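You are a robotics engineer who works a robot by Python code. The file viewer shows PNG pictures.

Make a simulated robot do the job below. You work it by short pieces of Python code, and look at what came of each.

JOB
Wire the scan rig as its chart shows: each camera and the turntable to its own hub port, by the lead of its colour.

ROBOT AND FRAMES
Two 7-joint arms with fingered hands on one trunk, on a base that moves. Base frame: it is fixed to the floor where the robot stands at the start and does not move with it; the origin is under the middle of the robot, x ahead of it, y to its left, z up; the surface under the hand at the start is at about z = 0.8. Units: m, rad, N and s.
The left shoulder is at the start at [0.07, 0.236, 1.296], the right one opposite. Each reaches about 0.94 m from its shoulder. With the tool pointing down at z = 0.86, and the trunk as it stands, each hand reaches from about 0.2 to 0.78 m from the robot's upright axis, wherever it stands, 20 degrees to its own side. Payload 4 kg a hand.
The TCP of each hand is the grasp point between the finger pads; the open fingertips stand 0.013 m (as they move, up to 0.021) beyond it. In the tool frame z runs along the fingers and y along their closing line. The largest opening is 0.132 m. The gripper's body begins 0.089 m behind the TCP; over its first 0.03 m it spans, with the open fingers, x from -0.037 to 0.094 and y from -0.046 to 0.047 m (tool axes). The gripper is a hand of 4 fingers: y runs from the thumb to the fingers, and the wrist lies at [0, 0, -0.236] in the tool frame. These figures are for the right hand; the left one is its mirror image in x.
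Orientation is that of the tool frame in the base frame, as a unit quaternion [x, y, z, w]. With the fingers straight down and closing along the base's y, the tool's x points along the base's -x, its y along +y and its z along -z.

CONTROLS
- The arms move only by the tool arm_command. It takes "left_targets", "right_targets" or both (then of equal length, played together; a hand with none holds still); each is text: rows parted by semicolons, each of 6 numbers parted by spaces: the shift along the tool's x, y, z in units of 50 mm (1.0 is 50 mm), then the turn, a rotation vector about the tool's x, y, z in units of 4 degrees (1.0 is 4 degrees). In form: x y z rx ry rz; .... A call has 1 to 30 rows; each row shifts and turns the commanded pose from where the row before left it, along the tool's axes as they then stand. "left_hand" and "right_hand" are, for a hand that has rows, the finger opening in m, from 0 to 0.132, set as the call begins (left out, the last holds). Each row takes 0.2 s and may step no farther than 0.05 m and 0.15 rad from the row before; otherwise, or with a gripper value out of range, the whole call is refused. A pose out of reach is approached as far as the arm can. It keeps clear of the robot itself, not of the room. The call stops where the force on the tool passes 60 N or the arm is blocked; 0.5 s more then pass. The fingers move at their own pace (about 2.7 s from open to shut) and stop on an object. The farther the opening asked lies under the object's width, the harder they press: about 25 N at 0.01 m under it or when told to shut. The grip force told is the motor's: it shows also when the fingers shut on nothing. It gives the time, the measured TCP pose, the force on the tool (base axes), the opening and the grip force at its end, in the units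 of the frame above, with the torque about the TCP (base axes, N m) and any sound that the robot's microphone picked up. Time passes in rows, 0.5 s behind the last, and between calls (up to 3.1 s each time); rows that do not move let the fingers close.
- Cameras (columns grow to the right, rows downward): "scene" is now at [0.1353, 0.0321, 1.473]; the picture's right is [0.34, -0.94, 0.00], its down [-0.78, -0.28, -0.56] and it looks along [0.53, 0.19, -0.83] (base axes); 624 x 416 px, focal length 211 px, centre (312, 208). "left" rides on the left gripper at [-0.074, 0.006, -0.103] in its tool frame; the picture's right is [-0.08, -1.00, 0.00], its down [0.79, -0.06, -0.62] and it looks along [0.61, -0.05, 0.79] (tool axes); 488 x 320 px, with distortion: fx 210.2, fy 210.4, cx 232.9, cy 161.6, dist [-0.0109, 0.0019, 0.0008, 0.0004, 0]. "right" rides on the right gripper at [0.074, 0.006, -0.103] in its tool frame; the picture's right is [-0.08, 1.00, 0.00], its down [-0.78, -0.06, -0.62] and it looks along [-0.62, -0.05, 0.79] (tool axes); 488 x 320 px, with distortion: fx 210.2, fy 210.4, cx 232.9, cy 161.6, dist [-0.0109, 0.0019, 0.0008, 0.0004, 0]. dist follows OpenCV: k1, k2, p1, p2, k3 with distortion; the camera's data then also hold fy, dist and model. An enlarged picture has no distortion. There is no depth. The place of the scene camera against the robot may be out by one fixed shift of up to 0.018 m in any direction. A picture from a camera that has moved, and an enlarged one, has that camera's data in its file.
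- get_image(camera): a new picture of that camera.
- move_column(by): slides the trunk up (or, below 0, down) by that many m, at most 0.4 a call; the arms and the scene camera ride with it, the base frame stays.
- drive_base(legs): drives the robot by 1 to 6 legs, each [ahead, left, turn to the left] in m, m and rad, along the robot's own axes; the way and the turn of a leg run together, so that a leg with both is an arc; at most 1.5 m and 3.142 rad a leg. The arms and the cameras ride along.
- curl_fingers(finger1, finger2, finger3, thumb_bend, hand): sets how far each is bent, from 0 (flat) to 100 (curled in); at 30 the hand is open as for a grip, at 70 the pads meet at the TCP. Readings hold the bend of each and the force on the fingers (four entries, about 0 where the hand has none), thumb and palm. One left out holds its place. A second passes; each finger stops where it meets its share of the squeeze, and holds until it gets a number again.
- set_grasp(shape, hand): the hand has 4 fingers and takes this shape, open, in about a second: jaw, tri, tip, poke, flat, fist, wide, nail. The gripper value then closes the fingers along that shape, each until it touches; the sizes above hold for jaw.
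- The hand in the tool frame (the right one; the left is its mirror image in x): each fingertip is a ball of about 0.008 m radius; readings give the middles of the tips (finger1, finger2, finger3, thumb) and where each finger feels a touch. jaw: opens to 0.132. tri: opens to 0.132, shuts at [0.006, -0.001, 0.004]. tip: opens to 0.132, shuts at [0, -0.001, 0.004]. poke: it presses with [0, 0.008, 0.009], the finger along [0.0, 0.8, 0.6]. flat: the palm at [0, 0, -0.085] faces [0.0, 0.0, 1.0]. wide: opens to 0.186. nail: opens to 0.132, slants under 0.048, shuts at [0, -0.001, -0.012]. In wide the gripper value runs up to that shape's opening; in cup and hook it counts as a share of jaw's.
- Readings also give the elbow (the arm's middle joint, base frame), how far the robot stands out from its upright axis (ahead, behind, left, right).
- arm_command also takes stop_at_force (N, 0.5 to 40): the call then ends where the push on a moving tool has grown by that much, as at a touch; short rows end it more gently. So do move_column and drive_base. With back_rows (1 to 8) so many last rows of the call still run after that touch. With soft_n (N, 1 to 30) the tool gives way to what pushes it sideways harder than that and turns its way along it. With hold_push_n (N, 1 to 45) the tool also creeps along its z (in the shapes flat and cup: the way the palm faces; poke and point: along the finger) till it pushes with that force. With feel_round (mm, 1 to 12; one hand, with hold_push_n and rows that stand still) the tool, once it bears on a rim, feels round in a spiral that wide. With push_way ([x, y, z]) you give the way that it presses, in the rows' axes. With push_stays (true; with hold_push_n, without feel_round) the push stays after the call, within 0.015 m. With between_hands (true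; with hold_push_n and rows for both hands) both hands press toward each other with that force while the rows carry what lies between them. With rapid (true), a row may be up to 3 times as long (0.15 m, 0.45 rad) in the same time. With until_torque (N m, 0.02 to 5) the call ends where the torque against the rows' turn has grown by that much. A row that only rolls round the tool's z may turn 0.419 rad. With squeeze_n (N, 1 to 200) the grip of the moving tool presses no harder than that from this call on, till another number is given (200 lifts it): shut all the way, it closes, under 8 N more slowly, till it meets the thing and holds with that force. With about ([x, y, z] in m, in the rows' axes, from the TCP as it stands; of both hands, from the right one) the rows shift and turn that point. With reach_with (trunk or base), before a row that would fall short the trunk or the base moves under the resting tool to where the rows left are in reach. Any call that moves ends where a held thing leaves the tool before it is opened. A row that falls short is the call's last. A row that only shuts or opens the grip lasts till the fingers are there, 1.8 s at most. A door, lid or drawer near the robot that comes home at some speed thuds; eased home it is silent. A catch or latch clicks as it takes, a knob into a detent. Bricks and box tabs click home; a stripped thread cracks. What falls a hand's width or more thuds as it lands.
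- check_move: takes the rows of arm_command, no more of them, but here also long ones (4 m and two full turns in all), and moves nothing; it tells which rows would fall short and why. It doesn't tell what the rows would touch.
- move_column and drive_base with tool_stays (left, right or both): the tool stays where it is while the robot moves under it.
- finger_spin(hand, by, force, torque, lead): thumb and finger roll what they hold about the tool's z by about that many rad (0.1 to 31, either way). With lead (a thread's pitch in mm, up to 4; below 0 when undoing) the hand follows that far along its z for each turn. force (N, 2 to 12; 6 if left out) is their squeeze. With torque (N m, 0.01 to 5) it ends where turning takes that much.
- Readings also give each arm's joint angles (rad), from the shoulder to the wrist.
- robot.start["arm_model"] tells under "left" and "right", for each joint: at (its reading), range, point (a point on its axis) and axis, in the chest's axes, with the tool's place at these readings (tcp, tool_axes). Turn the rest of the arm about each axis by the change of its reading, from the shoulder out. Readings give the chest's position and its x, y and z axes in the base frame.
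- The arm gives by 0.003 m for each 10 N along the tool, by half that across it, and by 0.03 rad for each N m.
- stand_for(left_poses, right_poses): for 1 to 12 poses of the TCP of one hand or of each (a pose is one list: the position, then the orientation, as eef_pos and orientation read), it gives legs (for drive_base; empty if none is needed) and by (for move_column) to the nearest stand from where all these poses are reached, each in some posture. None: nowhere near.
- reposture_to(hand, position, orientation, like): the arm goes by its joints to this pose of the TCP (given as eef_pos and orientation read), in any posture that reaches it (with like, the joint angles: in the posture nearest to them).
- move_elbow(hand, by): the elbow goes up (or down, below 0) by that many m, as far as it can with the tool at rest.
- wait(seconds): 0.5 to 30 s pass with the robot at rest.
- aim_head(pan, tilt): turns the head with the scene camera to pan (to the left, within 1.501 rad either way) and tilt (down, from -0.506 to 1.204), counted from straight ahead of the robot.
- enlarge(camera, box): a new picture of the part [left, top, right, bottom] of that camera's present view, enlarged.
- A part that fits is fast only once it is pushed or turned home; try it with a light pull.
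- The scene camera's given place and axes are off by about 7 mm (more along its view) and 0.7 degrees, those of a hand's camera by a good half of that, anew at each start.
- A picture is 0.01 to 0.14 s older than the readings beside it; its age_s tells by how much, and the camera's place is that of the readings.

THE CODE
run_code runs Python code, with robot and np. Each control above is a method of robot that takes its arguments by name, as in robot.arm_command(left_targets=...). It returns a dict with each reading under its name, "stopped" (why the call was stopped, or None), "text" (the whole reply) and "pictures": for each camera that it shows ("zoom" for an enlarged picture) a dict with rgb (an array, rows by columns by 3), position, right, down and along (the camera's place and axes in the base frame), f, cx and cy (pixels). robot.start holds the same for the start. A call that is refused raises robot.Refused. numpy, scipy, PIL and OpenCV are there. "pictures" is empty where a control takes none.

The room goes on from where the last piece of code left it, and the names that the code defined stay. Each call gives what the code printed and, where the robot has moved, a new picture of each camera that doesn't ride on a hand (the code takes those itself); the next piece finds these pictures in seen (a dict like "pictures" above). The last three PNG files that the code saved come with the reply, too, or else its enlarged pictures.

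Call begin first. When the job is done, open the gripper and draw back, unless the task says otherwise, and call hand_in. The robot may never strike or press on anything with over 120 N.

Request:
begin()

```text
The code runs in /workdir/runs/start0.
time: 0.0
left_eef_pos: [0.4285, 0.453, 1.0492]
left_orientation: [0.0, 1.0, 0.0, -0.001]
left_wrist_force: [0.0, -0.3, 0.3]
left_wrist_torque: [-0.03, -0.02, 0.01]
left_width: 0.1319
left_gripper_force: 0.0
left_shape: jaw
left_bend: [30.0, 30.0, 30.0, 30.0]
left_finger forces: [0.0, 0.0, 0.0, 0.0, 0.0, 0.0]
left_fingertips: [[-0.0228, 0.075, 0.0045], [-0.0001, 0.0737, 0.0055], [0.0228, 0.0744, 0.0054], [-0.0003, -0.0762, 0.0039]]
left_joint angles: [-0.375, 2.072, 0.234, 1.998, -1.203, 0.342, -2.496]
left_elbow: [0.1628, 0.5374, 1.446]
right_eef_pos: [0.4079, 0.0567, 1.1119]
right_orientation: [0.001, 1.0, -0.001, 0.0]
right_wrist_force: [0.5, 0.8, -1.1]
right_wrist_torque: [0.01, 0.0, 0.01]
right_width: 0.1322
right_gripper_force: 0.0
right_shape: jaw
right_bend: [30.0, 30.0, 30.0, 30.0]
right_finger forces: [0.1, 0.0, 0.1, 0.0, 0.0, 0.1]
right_fingertips: [[0.0229, 0.074, 0.0052], [0.0004, 0.0738, 0.0049], [-0.0232, 0.0741, 0.0049], [-0.0002, -0.0752, 0.0042]]
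right_joint angles: [2.251, 0.052, -1.869, 1.892, -1.098, 0.562, 1.871]
right_elbow: [0.3485, -0.2233, 1.5078]
trunk travel left (down, up): [-0.775, 0.165]
robot x, y, heading: [-0.0007, 0.0018, 0.004]
stands out: [0.529, 0.288, 0.623, 0.3]
chest position: [0.0034, 0.0023, 1.2958]
chest axes: [[1.0, 0.0, -0.0029], [0.0, 1.0, -0.0019], [0.0029, 0.0019, 1.0]]
head pan, tilt: [0.346, 0.972]
at 0 s; pictures: scene
```

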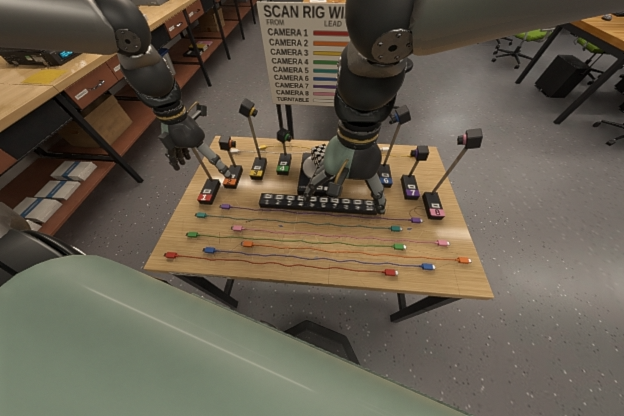

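```python
from PIL import Image
import cv2, json
print(robot.start.keys())
print(robot.start['arm_model'])
p=robot.start['pictures']['scene']
print({k:v for k,v in p.items() if k!='rgb'})
def sv(p,name,s=1):
    im=Image.fromarray(p['rgb'])
    if s!=1: im=im.resize((int(im.width*s),int(im.height*s)),Image.LANCZOS)
    im.save(name)
r=robot.enlarge(camera='scene',box=[140,90,500,330]); sv(r['pictures']['zoom'],'a.png'); print(r['text'])
r=robot.get_image(camera='left'); sv(r['pictures']['left'],'b.png',2)
r=robot.get_image(camera='right'); sv(r['pictures']['right'],'c.png',2)
print({k:v for k,v in r['pictures']['right'].items() if k!='rgb'})
```

```text
dict_keys(['stopped', 'text', 'time', 'left_eef_pos', 'left_orientation', 'left_wrist_force', 'left_wrist_torque', 'left_width', 'left_gripper_force', 'left_shape', 'left_bend', 'left_finger forces', 'left_fingertips', 'left_joint angles', 'left_elbow', 'right_eef_pos', 'right_orientation', 'right_wrist_force', 'right_wrist_torque', 'right_width', 'right_gripper_force', 'right_shape', 'right_bend', 'right_finger forces', 'right_fingertips', 'right_joint angles', 'right_elbow', 'trunk travel left (down, up)', 'robot x, y, heading', 'stands out', 'chest position', 'chest axes', 'head pan, tilt', 'pictures', 'arm_model'])
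{'left': {'at': [-0.37577, 2.07153, 0.23422, 1.99875, -1.20288, 0.34139, -2.4953], 'range': [[-1.15192, 2.96706], [-0.40143, 2.56563], [-2.56563, 2.56563], [0.03491, 2.51327], [-1.46608, 1.46608], [-2.00713, 2.00713], [-3.00197, 3.00197]], 'point': [[0.0662, 0.1598, 0.0008], [0.0662, 0.233, 0.0009], [0.0844, 0.3243, 0.0477], [0.1577, 0.5339, 0.1517], [0.4049, 0.4273, 0.0681], [0.4211, 0.4485, -0.0057], [0.4214, 0.4486, -0.0607]], 'axis': [[0.0, -1.0, -0.0019], [0.9313, 0.0007, -0.3642], [-0.1748, -0.8763, -0.4488], [-0.0946, 0.4687, -0.8783], [-0.5659, -0.7512, -0.3399], [-0.7983, 0.6023, -0.0021], [-0.0049, -0.003, 1.0]], 'slides': [False, False, False, False, False, False, False], 'tcp': [0.4223, 0.4492, -0.242], 'tool_axes': [[-1.0, 0.0002, -0.0049], [0.0001, 1.0, 0.003], [0.0049, 0.003, -1.0]]}, 'right': {'at': [2.25217, 0.05236, -1.87012, 1.89106, -1.09764, 0.56235, 1.87169], 'range': [[-1.15192, 2.96706], [-0.40143, 2.56563], [-2.56563, 2.56563], [0.03491, 2.51327], [-1.46608, 1.46608], [-2.00713, 2.00713], [-3.00197, 3.00197]], 'point': [[0.0662, -0.1648, 0.0002], [0.0662, -0.238, 0.0], [0.1468, -0.2436, 0.0658], [0.3421, -0.2267, 0.2131], [0.3589, 0.0398, 0.1225], [0.3992, 0.0523, 0.0563], [0.3995, 0.0524, 0.0013]], 'axis': [[0.0, -1.0, -0.0019], [0.6321, 0.0015, -0.7749], [0.7738, -0.0536, 0.6311], [-0.592, 0.293, 0.7507], [0.8053, 0.2497, 0.5376], [-0.2964, 0.9551, 0.0004], [0.005, 0.002, -1.0]], 'slides': [False, False, False, False, False, False, False], 'tcp': [0.4004, 0.0528, -0.18], 'tool_axes': [[-1.0, -0.0001, -0.005], [-0.0001, 1.0, 0.002], [0.005, 0.002, -1.0]]}}
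{'position': array([0.1353, 0.0321, 1.473 ]), 'right': array([ 3.395e-01, -9.406e-01,  8.000e-04]), 'down': array([-0.7791, -0.2817, -0.56  ]), 'along': array([ 0.527 ,  0.1895, -0.8285]), 'f': 210.8, 'cx': 312.0, 'cy': 208.0, 'age_s': 0.101}
1.73 times; it has an f, cx and cy of its own
{'position': array([0.3315, 0.063 , 1.2153]), 'right': array([ 0.0781,  0.9969, -0.0012]), 'down': array([ 0.7847, -0.0607,  0.6169]), 'along': array([ 0.6149, -0.0492, -0.7871]), 'f': 210.2, 'cx': 232.9, 'cy': 161.6, 'fy': 210.4, 'dist': array([-0.0109,  0.0019,  0.0008,  0.0004,  0.    ]), 'model': 'radial', 'age_s': 0.117}
at 0 s; pictures: a.png, b.png, c.png
```

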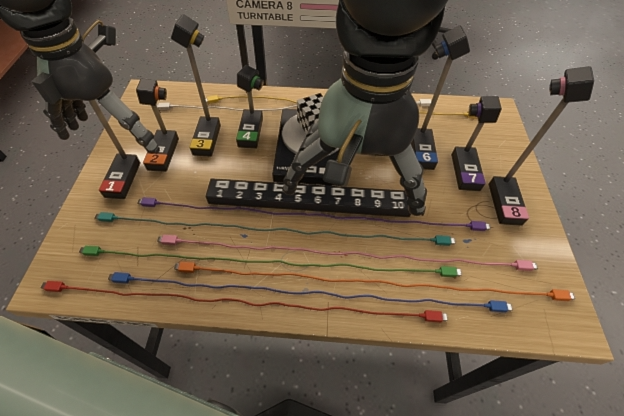

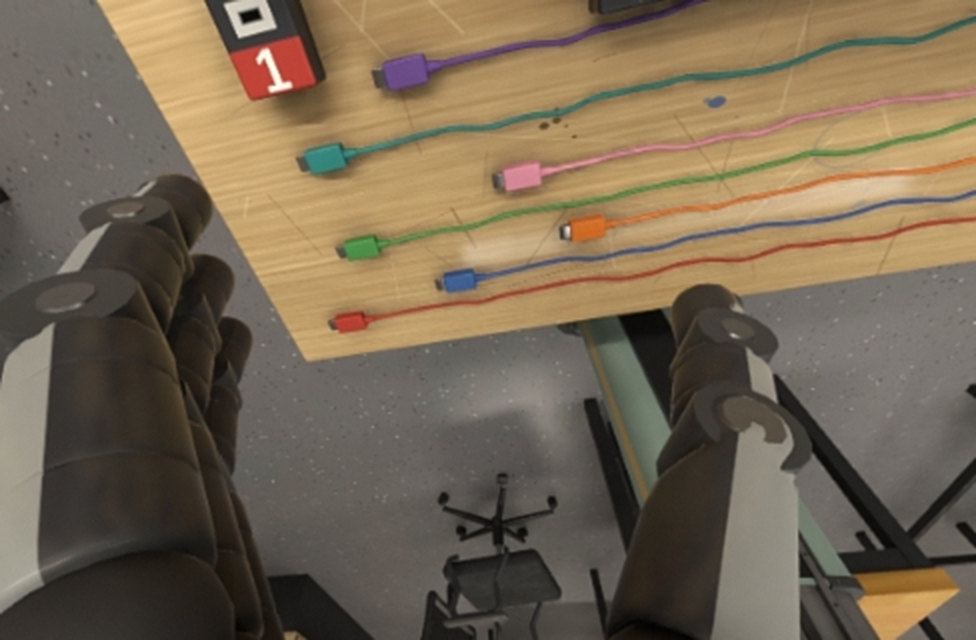

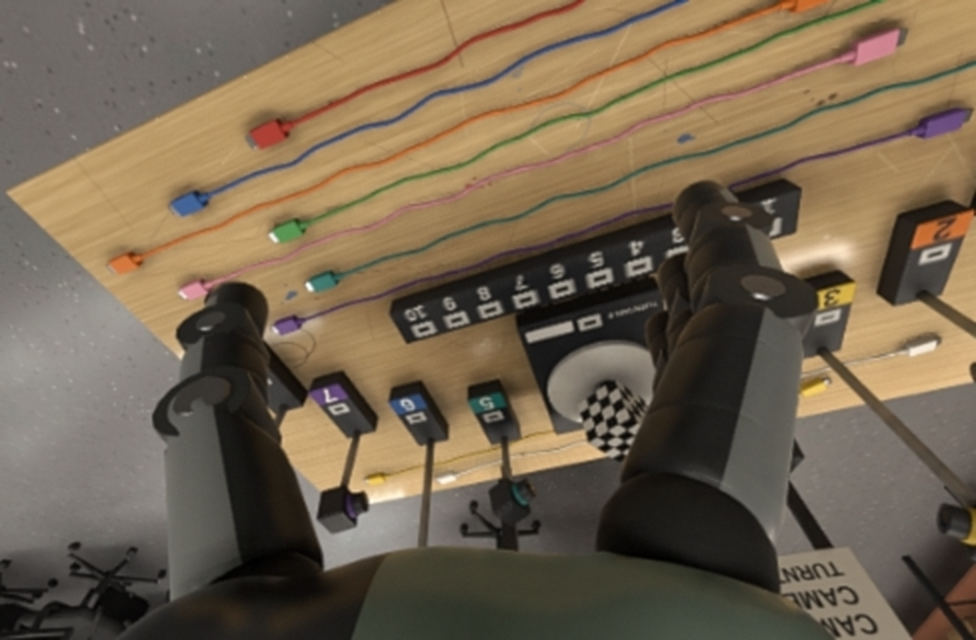

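```python
import time
from scipy.spatial.transform import Rotation as Rot
S={'last':robot.start}
def upd(r):
    if 'left_eef_pos' in r: S['last']=r
    return r
def pose(h):
    r=S['last']; return np.array(r[h+'_eef_pos'],float), Rot.from_quat(r[h+'_orientation'])
def rows_to(p0,R0,p1,R1,step=0.04,rstep=0.13,nmin=1):
    d=np.asarray(p1)-p0; rv=(R0.inv()*R1).as_rotvec()
    n=max(nmin,int(np.ceil(np.linalg.norm(d)/step)),int(np.ceil(np.linalg.norm(rv)/rstep)))
    rows=[];R=R0
    for i in range(n):
        s=R.inv().apply(d/n)/0.05; t=rv/n/np.deg2rad(4)
        rows.append(np.r_[s,t]); R=R*Rot.from_rotvec(rv/n)
    return rows
def txt(rows): return '; '.join(' '.join('%.5f'%v for v in r) for r in rows)
def brief(r,h):
    print('t',r['time'],h,'pos',r[h+'_eef_pos'],'q',r[h+'_orientation'],'F',r[h+'_wrist_force'],'T',r[h+'_wrist_torque'],'w',r[h+'_width'],'g',r[h+'_gripper_force'],'stop',r['stopped'])
def move(h,p1,R1=None,step=0.04,rstep=0.13,grip=None,quiet=False,nmin=1,**kw):
    p0,R0=pose(h)
    if R1 is None: R1=R0
    rows=rows_to(p0,R0,np.asarray(p1,float),R1,step,rstep,nmin)
    for i in range(0,len(rows),30):
        a={h+'_targets':txt(rows[i:i+30])}
        if grip is not None: a[h+'_hand']=grip
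        r=upd(robot.arm_command(**a,**kw))
        if r['stopped']: break
    if not quiet: brief(r,h)
    return r
r=move('right',[0.40,-0.32,1.15])
print(r['text'])
```

```text
t 3.2 right pos [0.4005, -0.3216, 1.1501] q [0.001, 1.0, -0.001, 0.0] F [0.0, -0.1, -0.1] T [0.02, 0.0, -0.04] w 0.1322 g 0.1 stop None
time: 3.2
left_eef_pos: [0.4281, 0.4531, 1.0495]
left_orientation: [0.0, 1.0, 0.0, -0.001]
left_wrist_force: [0.2, 0.1, 0.3]
left_wrist_torque: [0.0, 0.0, -0.03]
left_width: 0.1319
left_gripper_force: 0.0
left_shape: jaw
left_bend: [30.0, 30.0, 30.0, 30.0]
left_finger forces: [0.0, 0.0, 0.1, 0.1, 0.1, 0.1]
left_fingertips: [[-0.0228, 0.075, 0.0045], [-0.0001, 0.0737, 0.0055], [0.0228, 0.0744, 0.0054], [-0.0003, -0.0762, 0.0039]]
left_joint angles: [-0.377, 2.072, 0.234, 1.995, -1.203, 0.344, -2.499]
left_elbow: [0.1612, 0.5367, 1.4457]
right_eef_pos: [0.4005, -0.3216, 1.1501]
right_orientation: [0.001, 1.0, -0.001, 0.0]
right_wrist_force: [0.0, -0.1, -0.1]
right_wrist_torque: [0.02, 0.0, -0.04]
right_width: 0.1322
right_gripper_force: 0.1
right_shape: jaw
right_bend: [30.0, 30.0, 30.0, 30.0]
right_finger forces: [0.0, 0.1, 0.0, 0.0, 0.0, 0.0]
right_fingertips: [[0.0229, 0.074, 0.0052], [0.0004, 0.0738, 0.0049], [-0.0232, 0.0741, 0.0049], [-0.0002, -0.0752, 0.0042]]
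right_joint angles: [2.649, 1.016, -2.302, 2.224, -1.468, 0.541, 1.033]
right_elbow: [0.1854, -0.5195, 1.4659]
right joints allow a turn about the tool's z of: [1.92, -4.014]
trunk travel left (down, up): [-0.775, 0.165]
robot x, y, heading: [-0.0007, 0.0018, 0.004]
stands out: [0.529, 0.288, 0.62, 0.598]
chest position: [0.0037, 0.0001, 1.2957]
chest axes: [[1.0, -0.0001, -0.0025], [0.0001, 1.0, -0.0003], [0.0025, 0.0003, 1.0]]
head pan, tilt: [0.346, 0.972]
at 3 s; pictures: scene
```

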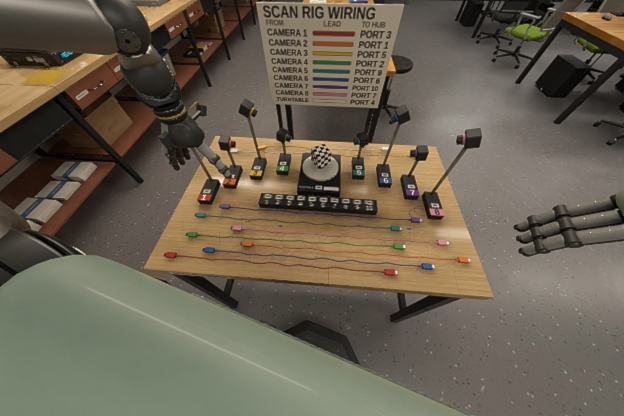

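```python
r=robot.enlarge(camera='scene',box=[245,0,415,113]); sv(r['pictures']['zoom'],'a.png',1.5)
r=robot.enlarge(camera='scene',box=[180,115,330,215]); sv(r['pictures']['zoom'],'b.png',1.5); Z1=r['pictures']['zoom']
r=robot.enlarge(camera='scene',box=[310,115,475,225]); sv(r['pictures']['zoom'],'c.png',1.5); Z2=r['pictures']['zoom']
```

```text
at 3 s; pictures: a.png, b.png, c.png
```

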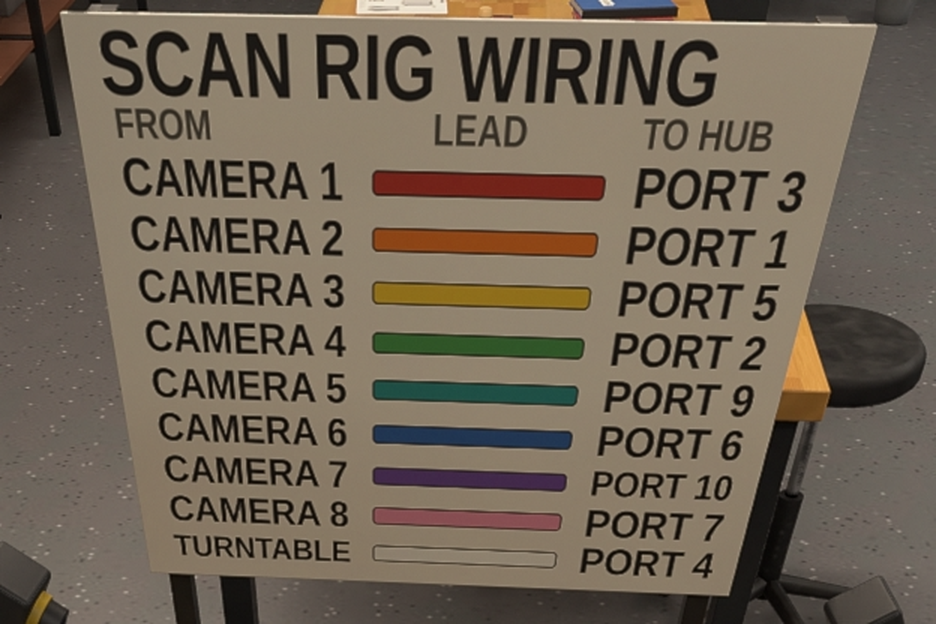

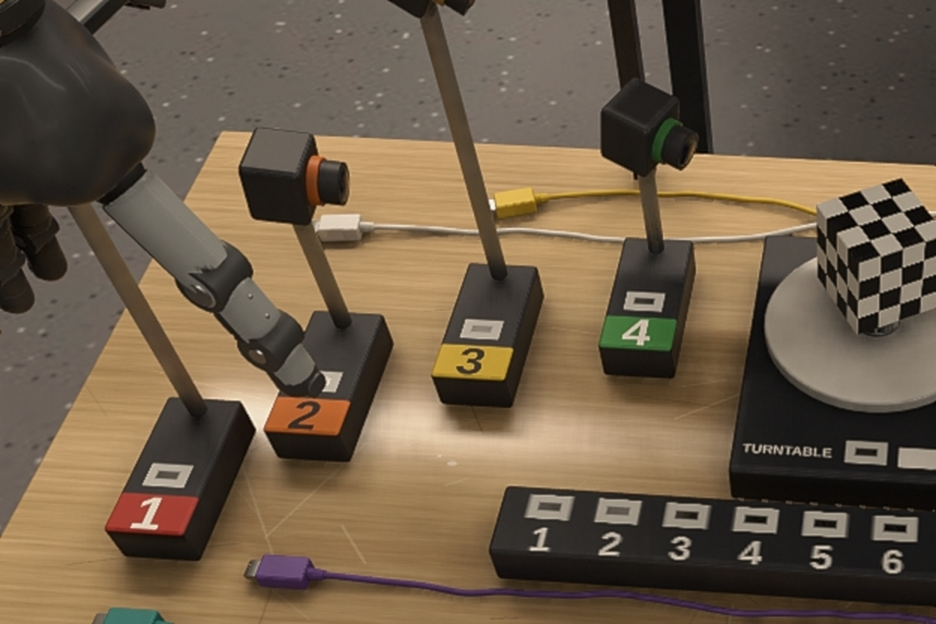

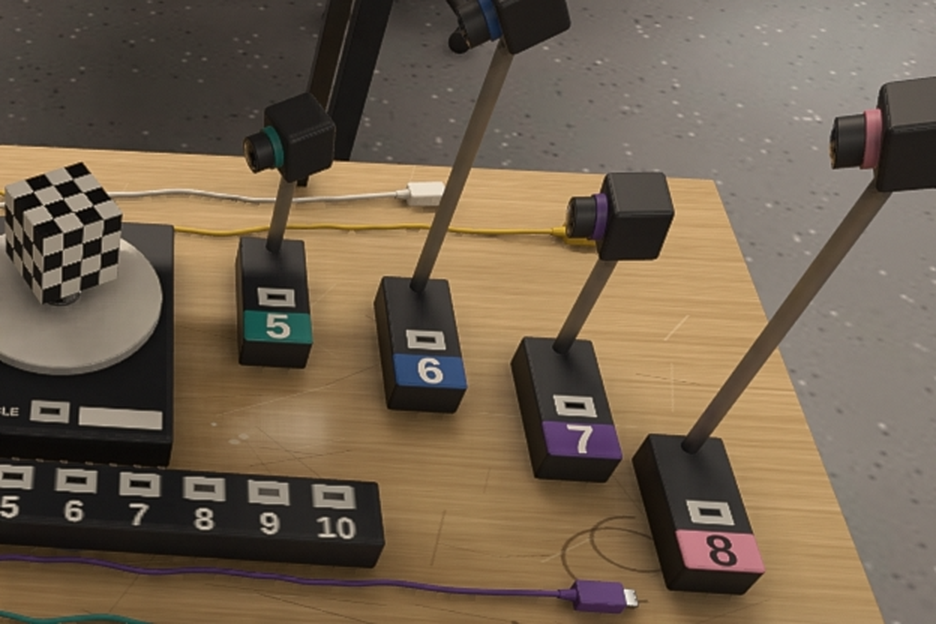

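```python
np.set_printoptions(precision=4,suppress=True,linewidth=160)
def ray(p,u,v):
    if 'dist' in p and p['dist'] is not None:
        K=np.array([[p['f'],0,p['cx']],[0,p.get('fy',p['f']),p['cy']],[0,0,1.]])
        x,y=cv2.undistortPoints(np.array([[[u,v]]],float),K,np.array(p['dist']))[0,0]
    else: x=(u-p['cx'])/p['f']; y=(v-p['cy'])/p.get('fy',p['f'])
    d=np.array(p['along'])+x*np.array(p['right'])+y*np.array(p['down'])
    return np.array(p['position']),d/np.linalg.norm(d)
def onz(p,u,v,z):
    o,d=ray(p,u,v); return o+d*(z-o[2])/d[2]
P=seen['scene']
for n,(u,v) in dict(FL=(144,268),FR=(493,296),BL=(215,136),BR=(436,147)).items(): print(n,onz(P,u,v,0.8))
print({k:v for k,v in Z1.items() if k!='rgb'})
for n,(u,v) in dict(p1=(550,507),p2=(618,511),p3=(686,515),p6=(895,528),c1=(169,475),c3=(482,328),c4=(644,300),tt=(866,452)).items(): print(n,onz(Z1,u/1.5,v/1.5,0.83))
for n,(u,v) in dict(p6=(76,480),p10=(334,496),c5=(276,296),c6=(426,340),c7=(574,405),c8=(710,512)).items(): print(n,onz(Z2,u/1.5,v/1.5,0.83))
for n,(u,v) in dict(a=(573,594),b=(624,597),c=(637,598),d=(600,581),e=(603,603)).items(): print(n,onz(Z2,u/1.5,v/1.5,0.81))
```

```text
FL [0.1587 0.6165 0.8   ]
FR [ 0.4474 -0.4353  0.8   ]
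BL [0.8091 0.7911 0.8   ]
BR [ 1.0973 -0.2546  0.8   ]
{'position': array([0.1347, 0.0297, 1.4731]), 'right': array([ 0.3394, -0.9406, -0.0006]), 'down': array([-0.7789, -0.2807, -0.5608]), 'along': array([ 0.5274,  0.1908, -0.8279]), 'f': 876.8, 'cx': 549.1, 'cy': 386.9, 'age_s': 0.098}
p1 [0.5386 0.3544 0.83  ]
p2 [0.5499 0.3138 0.83  ]
p3 [0.5612 0.2734 0.83  ]
p6 [0.5952 0.1502 0.83  ]
c1 [0.4805 0.5896 0.83  ]
c3 [0.6604 0.4664 0.83  ]
c4 [0.7222 0.3739 0.83  ]
tt [0.6457 0.186  0.83  ]
p6 [0.5951 0.1504 0.83  ]
p10 [ 0.6404 -0.0142  0.83  ]
c5 [0.8081 0.0628 0.83  ]
c6 [ 0.8014 -0.0497  0.83  ]
c7 [ 0.7747 -0.1564  0.83  ]
c8 [ 0.7111 -0.2485  0.83  ]
a [ 0.6313 -0.176   0.81  ]
b [ 0.6401 -0.2071  0.81  ]
c [ 0.6421 -0.215   0.81  ]
d [ 0.6473 -0.1916  0.81  ]
e [ 0.6309 -0.1948  0.81  ]
at 3 s; pictures: none, as the robot has not moved
```

```python
r=move('left',[0.38,0.42,1.17])
r=upd(robot.drive_base(legs=[[0,0,0.264]])); print(r['text'])
r=upd(robot.aim_head(pan=0,tilt=0.95))
```

```text
t 4.5 left pos [0.3781, 0.4189, 1.1699] q [0.0, 1.0, 0.0, 0.0] F [1.3, -0.1, -0.5] T [0.03, 0.01, 0.0] w 0.1319 g 0.0 stop None
time: 6.0
left_eef_pos: [0.2559, 0.5038, 1.1697]
left_orientation: [-0.133, 0.991, 0.0, -0.001]
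left_wrist_force: [-0.4, -0.1, 0.5]
left_wrist_torque: [-0.03, 0.01, 0.0]
left_width: 0.1319
left_gripper_force: 0.1
left_shape: jaw
left_bend: [30.0, 30.0, 30.0, 30.0]
left_finger forces: [0.0, 0.0, 0.0, 0.0, 0.1, 0.0]
left_fingertips: [[-0.0228, 0.075, 0.0045], [-0.0001, 0.0737, 0.0055], [0.0228, 0.0744, 0.0054], [-0.0003, -0.0762, 0.0039]]
left_joint angles: [0.03, 2.272, 0.106, 2.152, -1.234, 0.644, -2.419]
left_elbow: [-0.0381, 0.5045, 1.525]
right_eef_pos: [0.4706, -0.2059, 1.1505]
right_orientation: [-0.133, 0.991, -0.001, -0.001]
right_wrist_force: [0.0, -0.4, -0.2]
right_wrist_torque: [-0.01, -0.02, 0.01]
right_width: 0.1322
right_gripper_force: 0.1
right_shape: jaw
right_bend: [30.0, 30.0, 30.0, 30.0]
right_finger forces: [0.0, 0.0, 0.0, 0.0, 0.0, 0.0]
right_fingertips: [[0.0229, 0.074, 0.0052], [0.0004, 0.0738, 0.0049], [-0.0232, 0.0741, 0.0049], [-0.0002, -0.0752, 0.0042]]
right_joint angles: [2.648, 1.016, -2.302, 2.224, -1.466, 0.539, 1.035]
right_elbow: [0.3145, -0.4518, 1.4639]
trunk travel left (down, up): [-0.775, 0.165]
robot x, y, heading: [-0.0007, -0.0038, 0.266]
stands out: [0.481, 0.288, 0.582, 0.599]
chest position: [0.004, -0.0003, 1.2949]
chest axes: [[0.9645, 0.2641, -0.0024], [-0.2641, 0.9645, 0.0004], [0.0024, 0.0003, 1.0]]
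head pan, tilt: [0.346, 0.972]
at 7 s; pictures: scene
```

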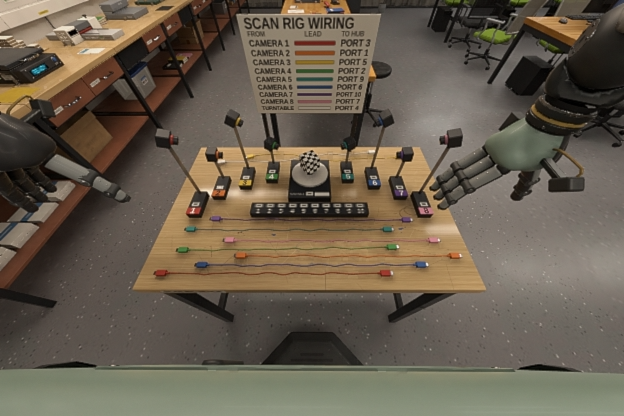

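```python
HD=0.266
RT=Rot.from_rotvec([0,0,HD])   # table frame -> base
def T2B(p): return RT.apply(np.asarray(p,float))
def B2T(p): return RT.inv().apply(np.asarray(p,float))
def poseT(h):
    p,R=pose(h); return B2T(p),RT.inv()*R
def briefT(r,h):
    p,R=poseT(h); M=R.as_matrix()
    print('t',r['time'],h,'T',p,'y',M[:,1].round(3),'z',M[:,2].round(3),'F',B2T(r[h+'_wrist_force']).round(1),'w',r[h+'_width'],'g',r[h+'_gripper_force'],'stop',r['stopped'])
def mv(h,p,R=None,quiet=False,**kw):
    r=move(h,T2B(p),None if R is None else RT*R,quiet=True,**kw)
    if not quiet: briefT(r,h)
    return r
def camT(p):
    q=dict(p)
    for k in ('position','right','down','along'): q[k]=B2T(p[k])
    return q
def shot(cam,box=None):
    if box is None: r=robot.get_image(camera=cam); return camT(r['pictures'][cam])
    r=robot.enlarge(camera=cam,box=[int(b) for b in box]); return camT(r['pictures']['zoom'])
def proj(p,X):
    X=np.atleast_2d(X)-p['position']
    x=X@p['right']/(X@p['along']); y=X@p['down']/(X@p['along'])
    if 'dist' in p and p['dist'] is not None:
        k1,k2,p1,p2,k3=p['dist']; r2=x*x+y*y; s=1+k1*r2+k2*r2*r2
        x,y=x*s+2*p1*x*y+p2*(r2+2*x*x), y*s+p1*(r2+2*y*y)+2*p2*x*y
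    return np.squeeze(np.c_[x*p['f']+p['cx'],y*p.get('fy',p['f'])+p['cy']])
def Rzy(z,y):
    z=np.asarray(z,float);z=z/np.linalg.norm(z); y=np.asarray(y,float); y=y-z*(y@z); y/=np.linalg.norm(y)
    return Rot.from_matrix(np.c_[np.cross(y,z),y,z])
def tri(obs):
    A=np.zeros((3,3));b=np.zeros(3)
    for p,u,v in obs:
        o,d=ray(p,u,v); M=np.eye(3)-np.outer(d,d); A+=M;b+=M@o
    X=np.linalg.solve(A,b)
    res=[np.linalg.norm(np.cross(X-ray(p,u,v)[0],ray(p,u,v)[1])) for p,u,v in obs]
    return X,np.array(res)
SA=shot('scene',[140,180,320,300]); sv(SA,'a.png',1.5)
SB=shot('scene',[305,180,485,300]); sv(SB,'b.png',1.5)
SC=shot('scene',[200,100,425,250]); sv(SC,'c.png',1.5)
print(SA['position'],SA['along'])
```

```text
[0.1413 0.0004 1.4756] [ 0.5806  0.0005 -0.8142]
at 7 s; pictures: a.png, b.png, c.png
```

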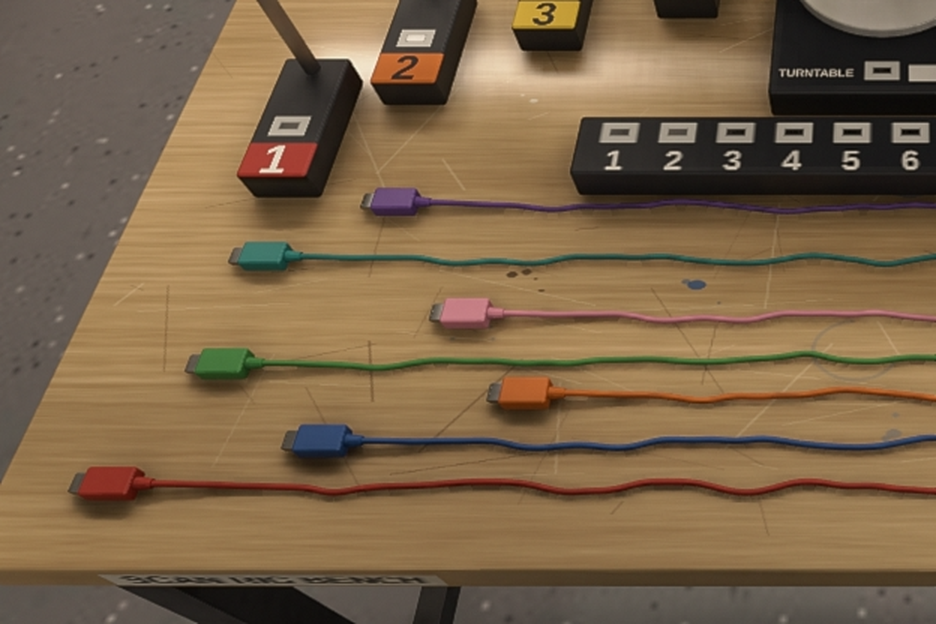

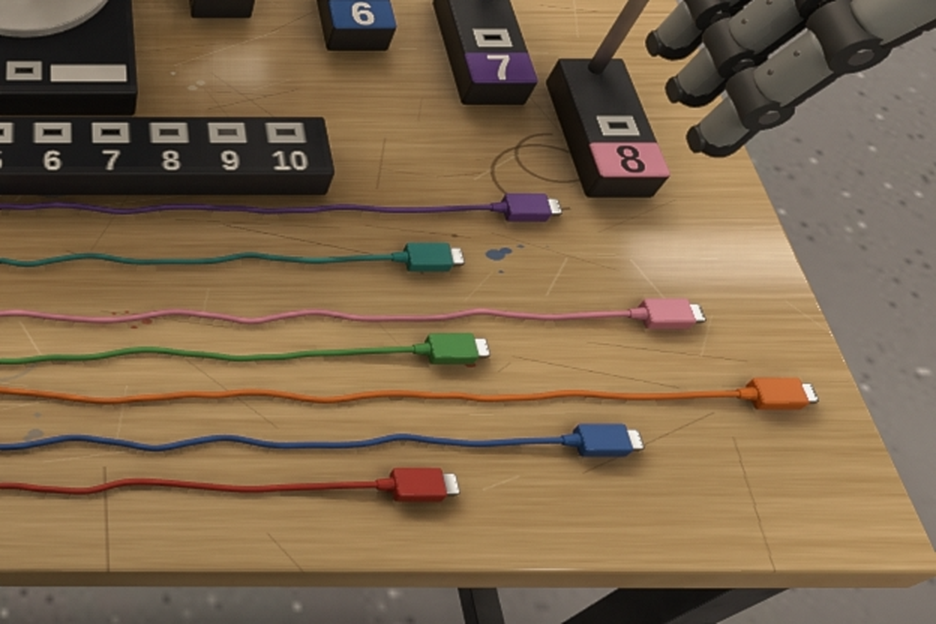

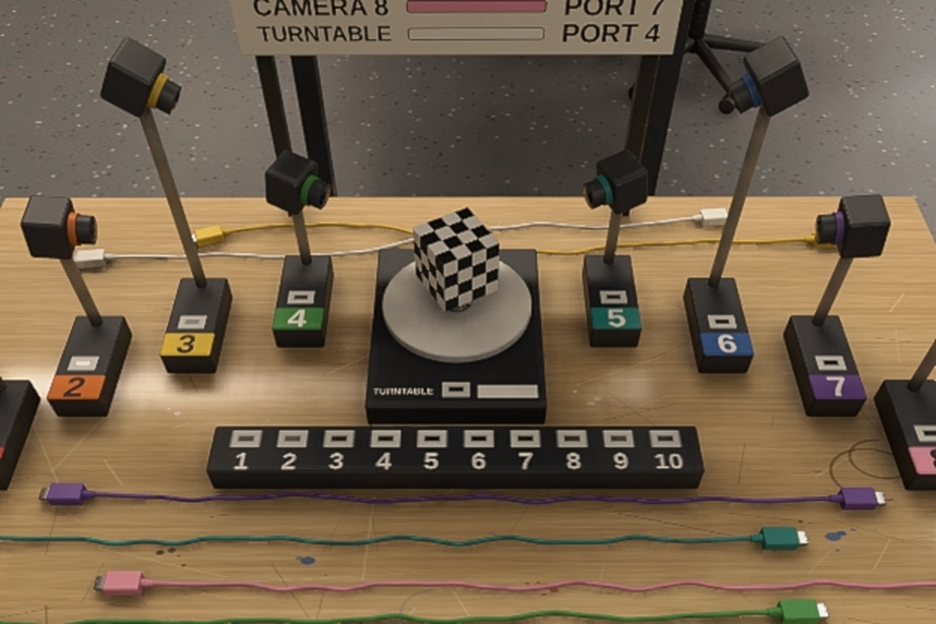

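```python
RD=Rzy([0,0,-1],[0,1,0])
r=upd(robot.set_grasp(shape='tip',hand='right')); print(r['right_fingertips'],r['right_bend'],r['right_width'])
mv('right',[0.45,-0.2,1.10],RD)
mv('right',[0.52,-0.12,0.93],RD)
R1=shot('right'); sv(R1,'a.png',2)
print(R1['position'])
H1=shot('scene',[280,130,460,250]); sv(H1,'b.png',1.5)
```

```text
[[0.0235, 0.1013, -0.0104], [0.0004, 0.0738, 0.0049], [-0.0227, 0.1008, -0.0113], [-0.0004, -0.0761, 0.0039]] [2.0, 30.0, 2.0, 25.0] 0.1323
t 9.4 right T [ 0.4489 -0.1995  1.0988] y [-0.001  1.    -0.003] z [-0.004 -0.003 -1.   ] F [ 0.1 -0.1 -0.5] w 0.1322 g 0.0 stop None
t 10.9 right T [ 0.5203 -0.1197  0.9321] y [0.001 1.    0.002] z [ 0.002  0.002 -1.   ] F [-0.6 -0.4  0.6] w 0.1322 g 0.1 stop None
[ 0.4457 -0.1144  1.0349]
at 11 s; pictures: scene, a.png, b.png
```

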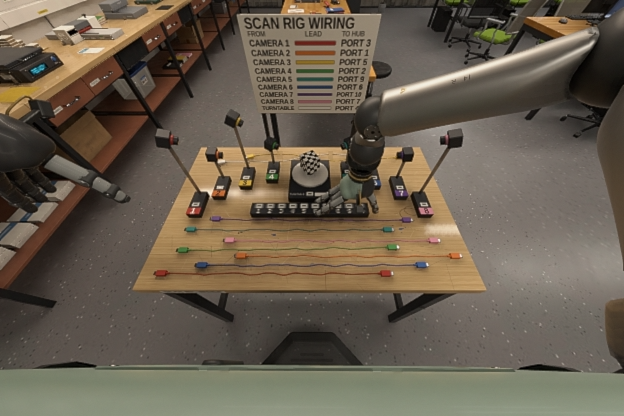

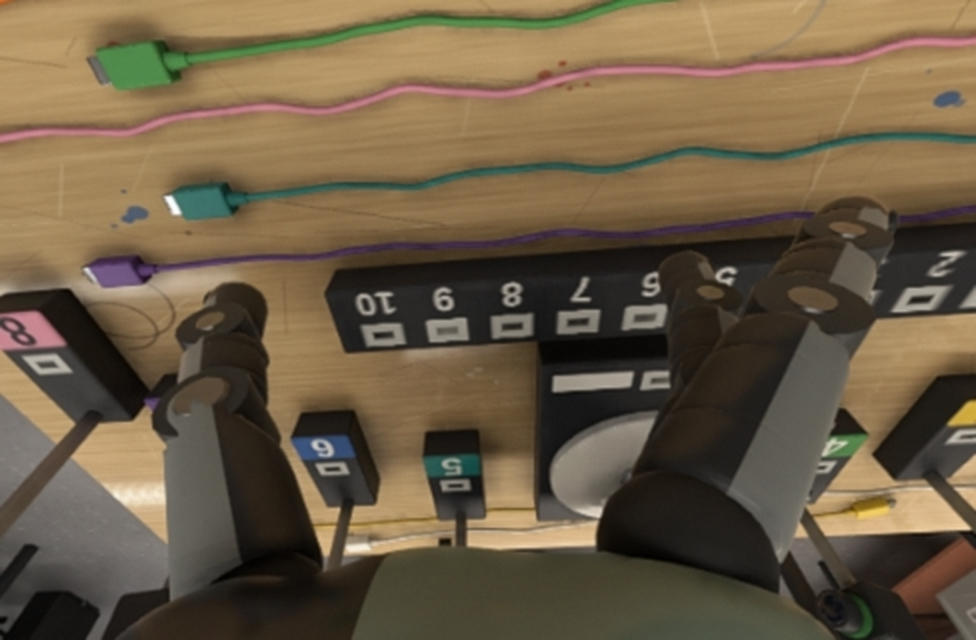

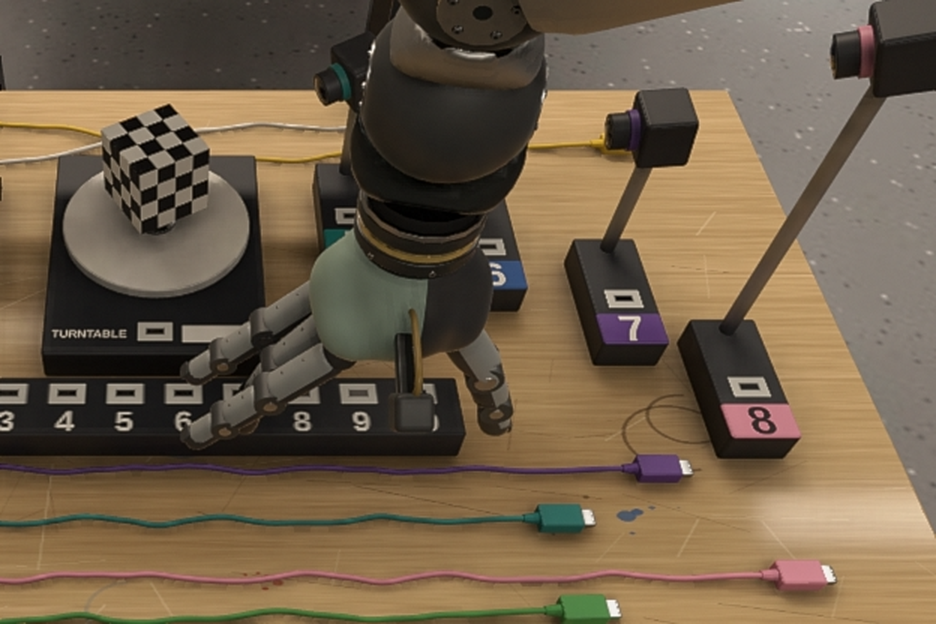

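```python
RA=shot('right',[160,120,340,200]); sv(RA,'a.png',2)
RB=shot('right',[30,5,130,70]); sv(RB,'b.png',2)
RC=shot('right',[35,80,155,160]); sv(RC,'c.png',2)
print(RA['rgb'].shape,RB['rgb'].shape,RC['rgb'].shape)
```

```text
(321, 488, 3) (321, 488, 3) (321, 488, 3)
at 11 s; pictures: a.png, b.png, c.png
```

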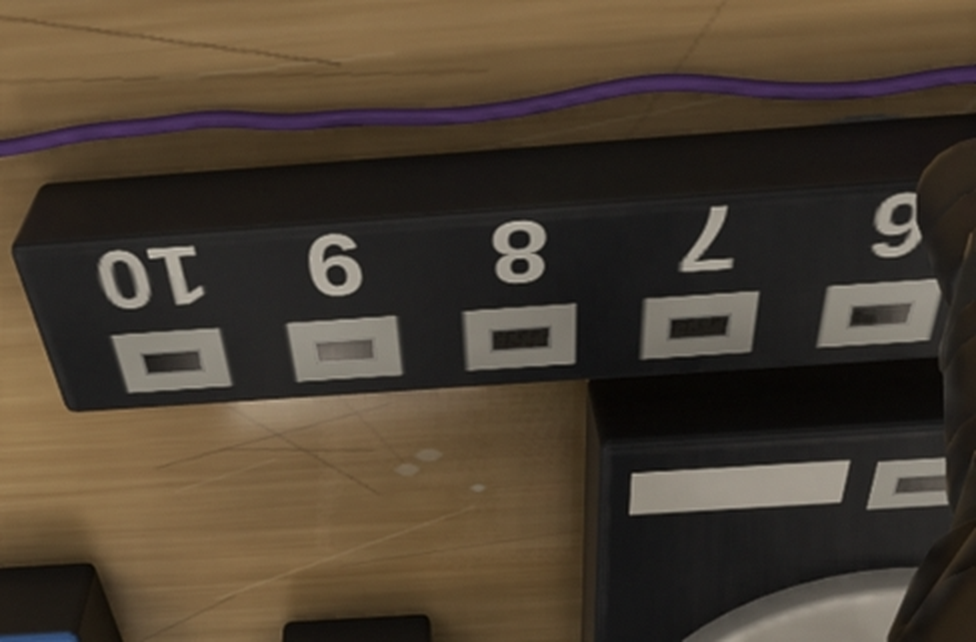

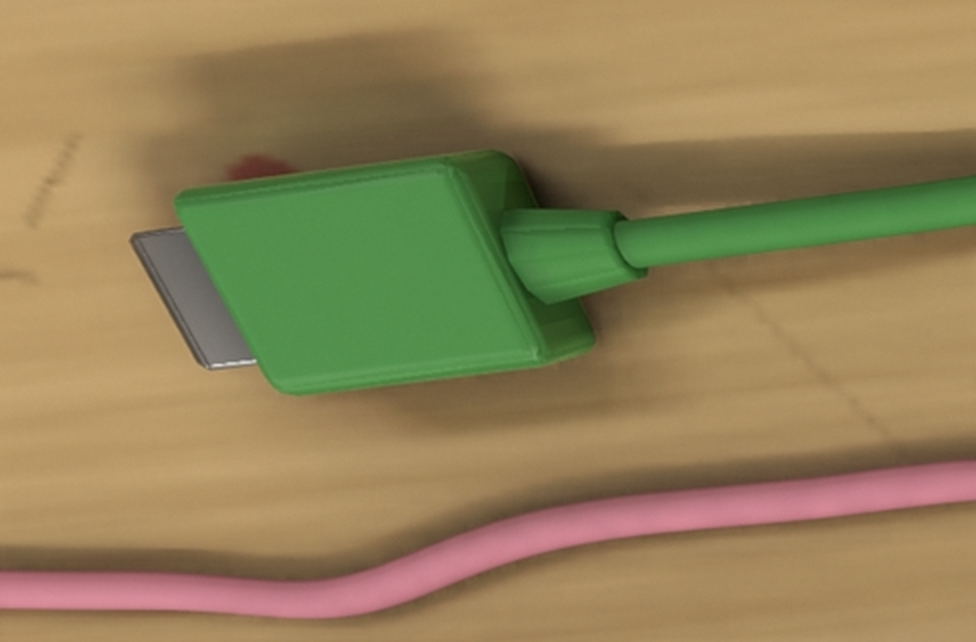

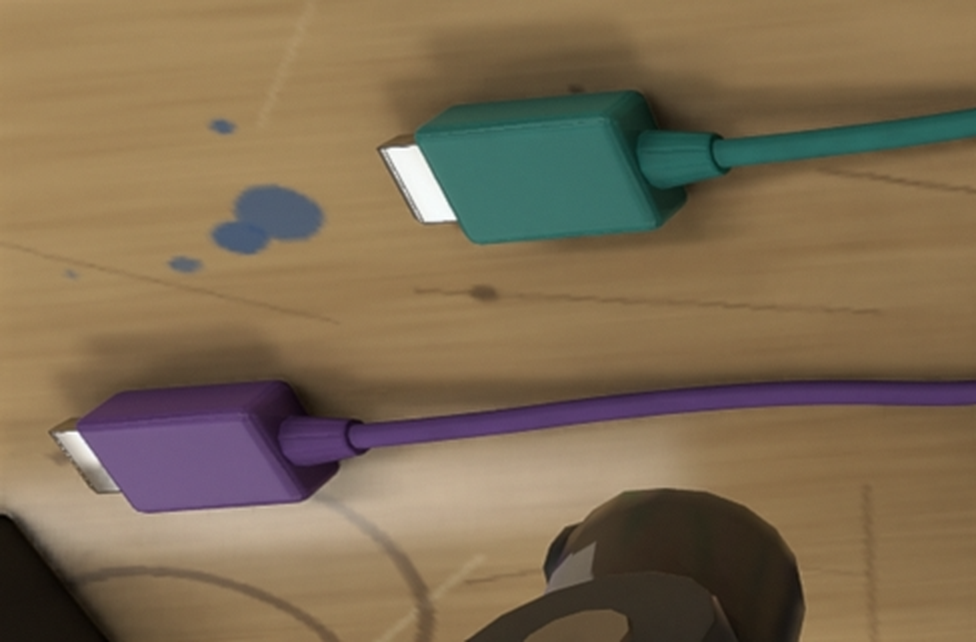

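```python
mv('right',[0.52,-0.25,0.93],RD)
R2=shot('right')
def around(cam,full,X,w):
    u,v=proj(full,X); h=w*full['rgb'].shape[0]/full['rgb'].shape[1]
    W,H=full['rgb'].shape[1],full['rgb'].shape[0]
    u=np.clip(u,w/2,W-w/2); v=np.clip(v,h/2,H-h/2)
    return shot(cam,[u-w/2,v-h/2,u+w/2,v+h/2])
RA2=around('right',R2,onz(RA,170,175,0.83),150); sv(RA2,'a.png',2)
RB2=around('right',R2,onz(RB,190,140,0.812),100); sv(RB2,'b.png',2)
RC2=around('right',R2,onz(RC,190,150,0.812),120); sv(RC2,'c.png',2)
```

```text
t 12.4 right T [ 0.5225 -0.2498  0.9293] y [-0.001  1.     0.002] z [ 0.     0.002 -1.   ] F [ 1.  -0.2  0.3] w 0.1322 g 0.0 stop None
at 12 s; pictures: scene, a.png, b.png, c.png
```

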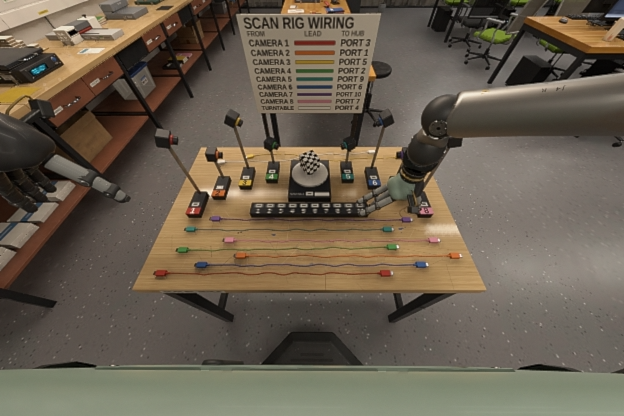

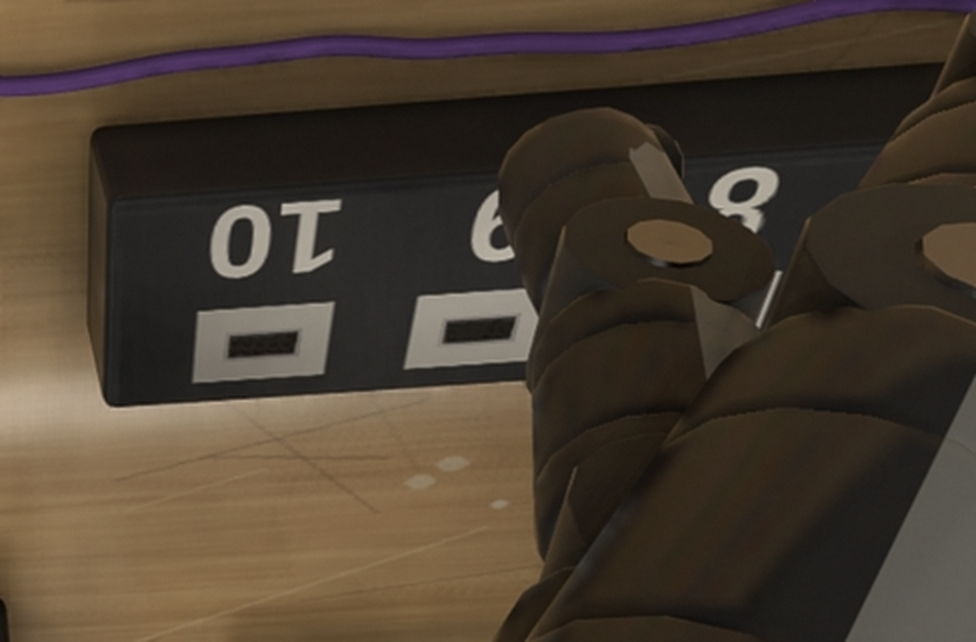

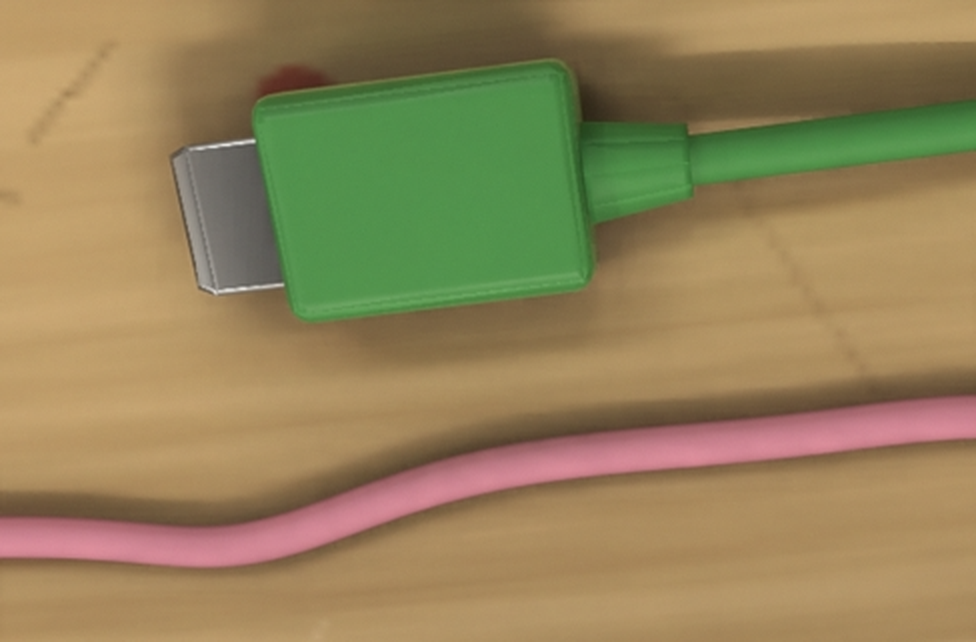

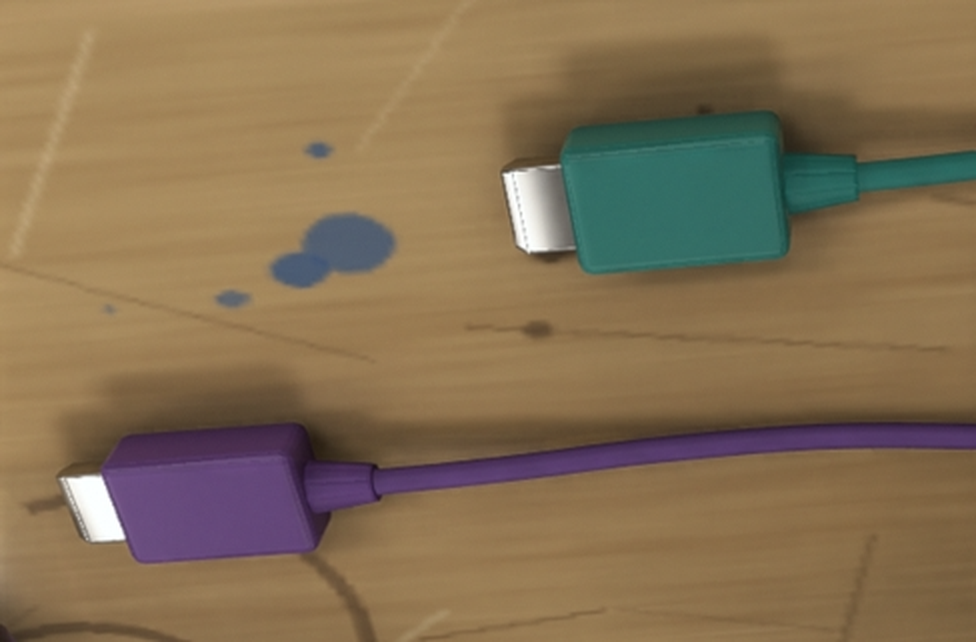

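```python
def t2(*o): 
    return tri([(p,u/2-0.25,v/2-0.25) for p,u,v in o])
print('table spot',t2((RC,222,127),(RC2,319,150)))
print('table spot',t2((RC,484,293),(RC2,538,329)))
print('table spot',t2((RC,185,264),(RC2,232,298)))
print('table spot',t2((RA,477,488),(RA2,499,504)))
for a,b in [((110,336),(198,312)),((220,328),(335,302)),((232,386),(324,373)),((126,393),(192,383))]:
    print('port10 plate',t2((RA,*a),(RA2,*b)))
for a,b in [((141,354),(229,336)),((198,350),(299,331)),((203,369),(296,354)),((146,373),(227,359))]:
    print('port10 hole',t2((RA,*a),(RA2,*b)))
for a,b in [((176,201),(254,105)),((452,165),(568,66)),((538,362),(590,286)),((280,393),(298,320))]:
    print('green top',t2((RB,*a),(RB2,*b)))
for a,b in [((132,238),(172,157)),((203,366),(200,289)),((622,243),(690,160))]:
    print('green tip',t2((RB,*a),(RB2,*b)))
for a,b in [((416,135),(562,158)),((606,117),(778,141)),((655,228),(788,255)),((472,242),(585,272)),((640,93),(777,113))]:
    print('teal top',t2((RC,*a),(RC2,*b)))
```

```text
table spot (array([ 0.5197, -0.3216,  0.7942]), array([0.0003, 0.0003]))
table spot (array([ 0.5482, -0.296 ,  0.7943]), array([0.0003, 0.0003]))
table spot (array([ 0.54  , -0.3401,  0.7939]), array([0.0003, 0.0003]))
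table spot (array([ 0.6943, -0.1089,  0.795 ]), array([0.0001, 0.0001]))
port10 plate (array([ 0.6062, -0.1941,  0.8246]), array([0.0003, 0.0003]))
port10 plate (array([ 0.6062, -0.168 ,  0.8241]), array([0.0003, 0.0003]))
port10 plate (array([ 0.6236, -0.168 ,  0.8245]), array([0.0001, 0.0001]))
port10 plate (array([ 0.6237, -0.1942,  0.8249]), array([0.0002, 0.0002]))
port10 hole (array([ 0.6119, -0.1879,  0.8251]), array([0.0004, 0.0004]))
port10 hole (array([ 0.6122, -0.1743,  0.8246]), array([0.0004, 0.0004]))
port10 hole (array([ 0.6181, -0.1741,  0.8245]), array([0.0003, 0.0003]))
port10 hole (array([ 0.6176, -0.1878,  0.8253]), array([0.0003, 0.0003]))
green top (array([ 0.4513, -0.2876,  0.8042]), array([0.0002, 0.0002]))
green top (array([ 0.4506, -0.2586,  0.8056]), array([0.0002, 0.0002]))
green top (array([ 0.4672, -0.2586,  0.8061]), array([0.0004, 0.0004]))
green top (array([ 0.4679, -0.287 ,  0.8046]), array([0.0004, 0.0004]))
green tip (array([ 0.4544, -0.2969,  0.8002]), array([0.0005, 0.0005]))
green tip (array([ 0.4653, -0.2968,  0.8001]), array([0.0002, 0.0002]))
green tip (array([ 0.4584, -0.2484,  0.8007]), array([0.0004, 0.0004]))
teal top (array([ 0.5199, -0.2861,  0.8045]), array([0.0004, 0.0004]))
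teal top (array([ 0.519 , -0.257 ,  0.8067]), array([0.0006, 0.0006]))
teal top (array([ 0.535 , -0.2571,  0.8065]), array([0.0003, 0.0003]))
teal top (array([ 0.5356, -0.2856,  0.8052]), array([0.0004, 0.0004]))
teal top (array([ 0.5191, -0.2574,  0.7957]), array([0.0003, 0.0003]))
at 12 s; pictures: none, as the robot has not moved
```

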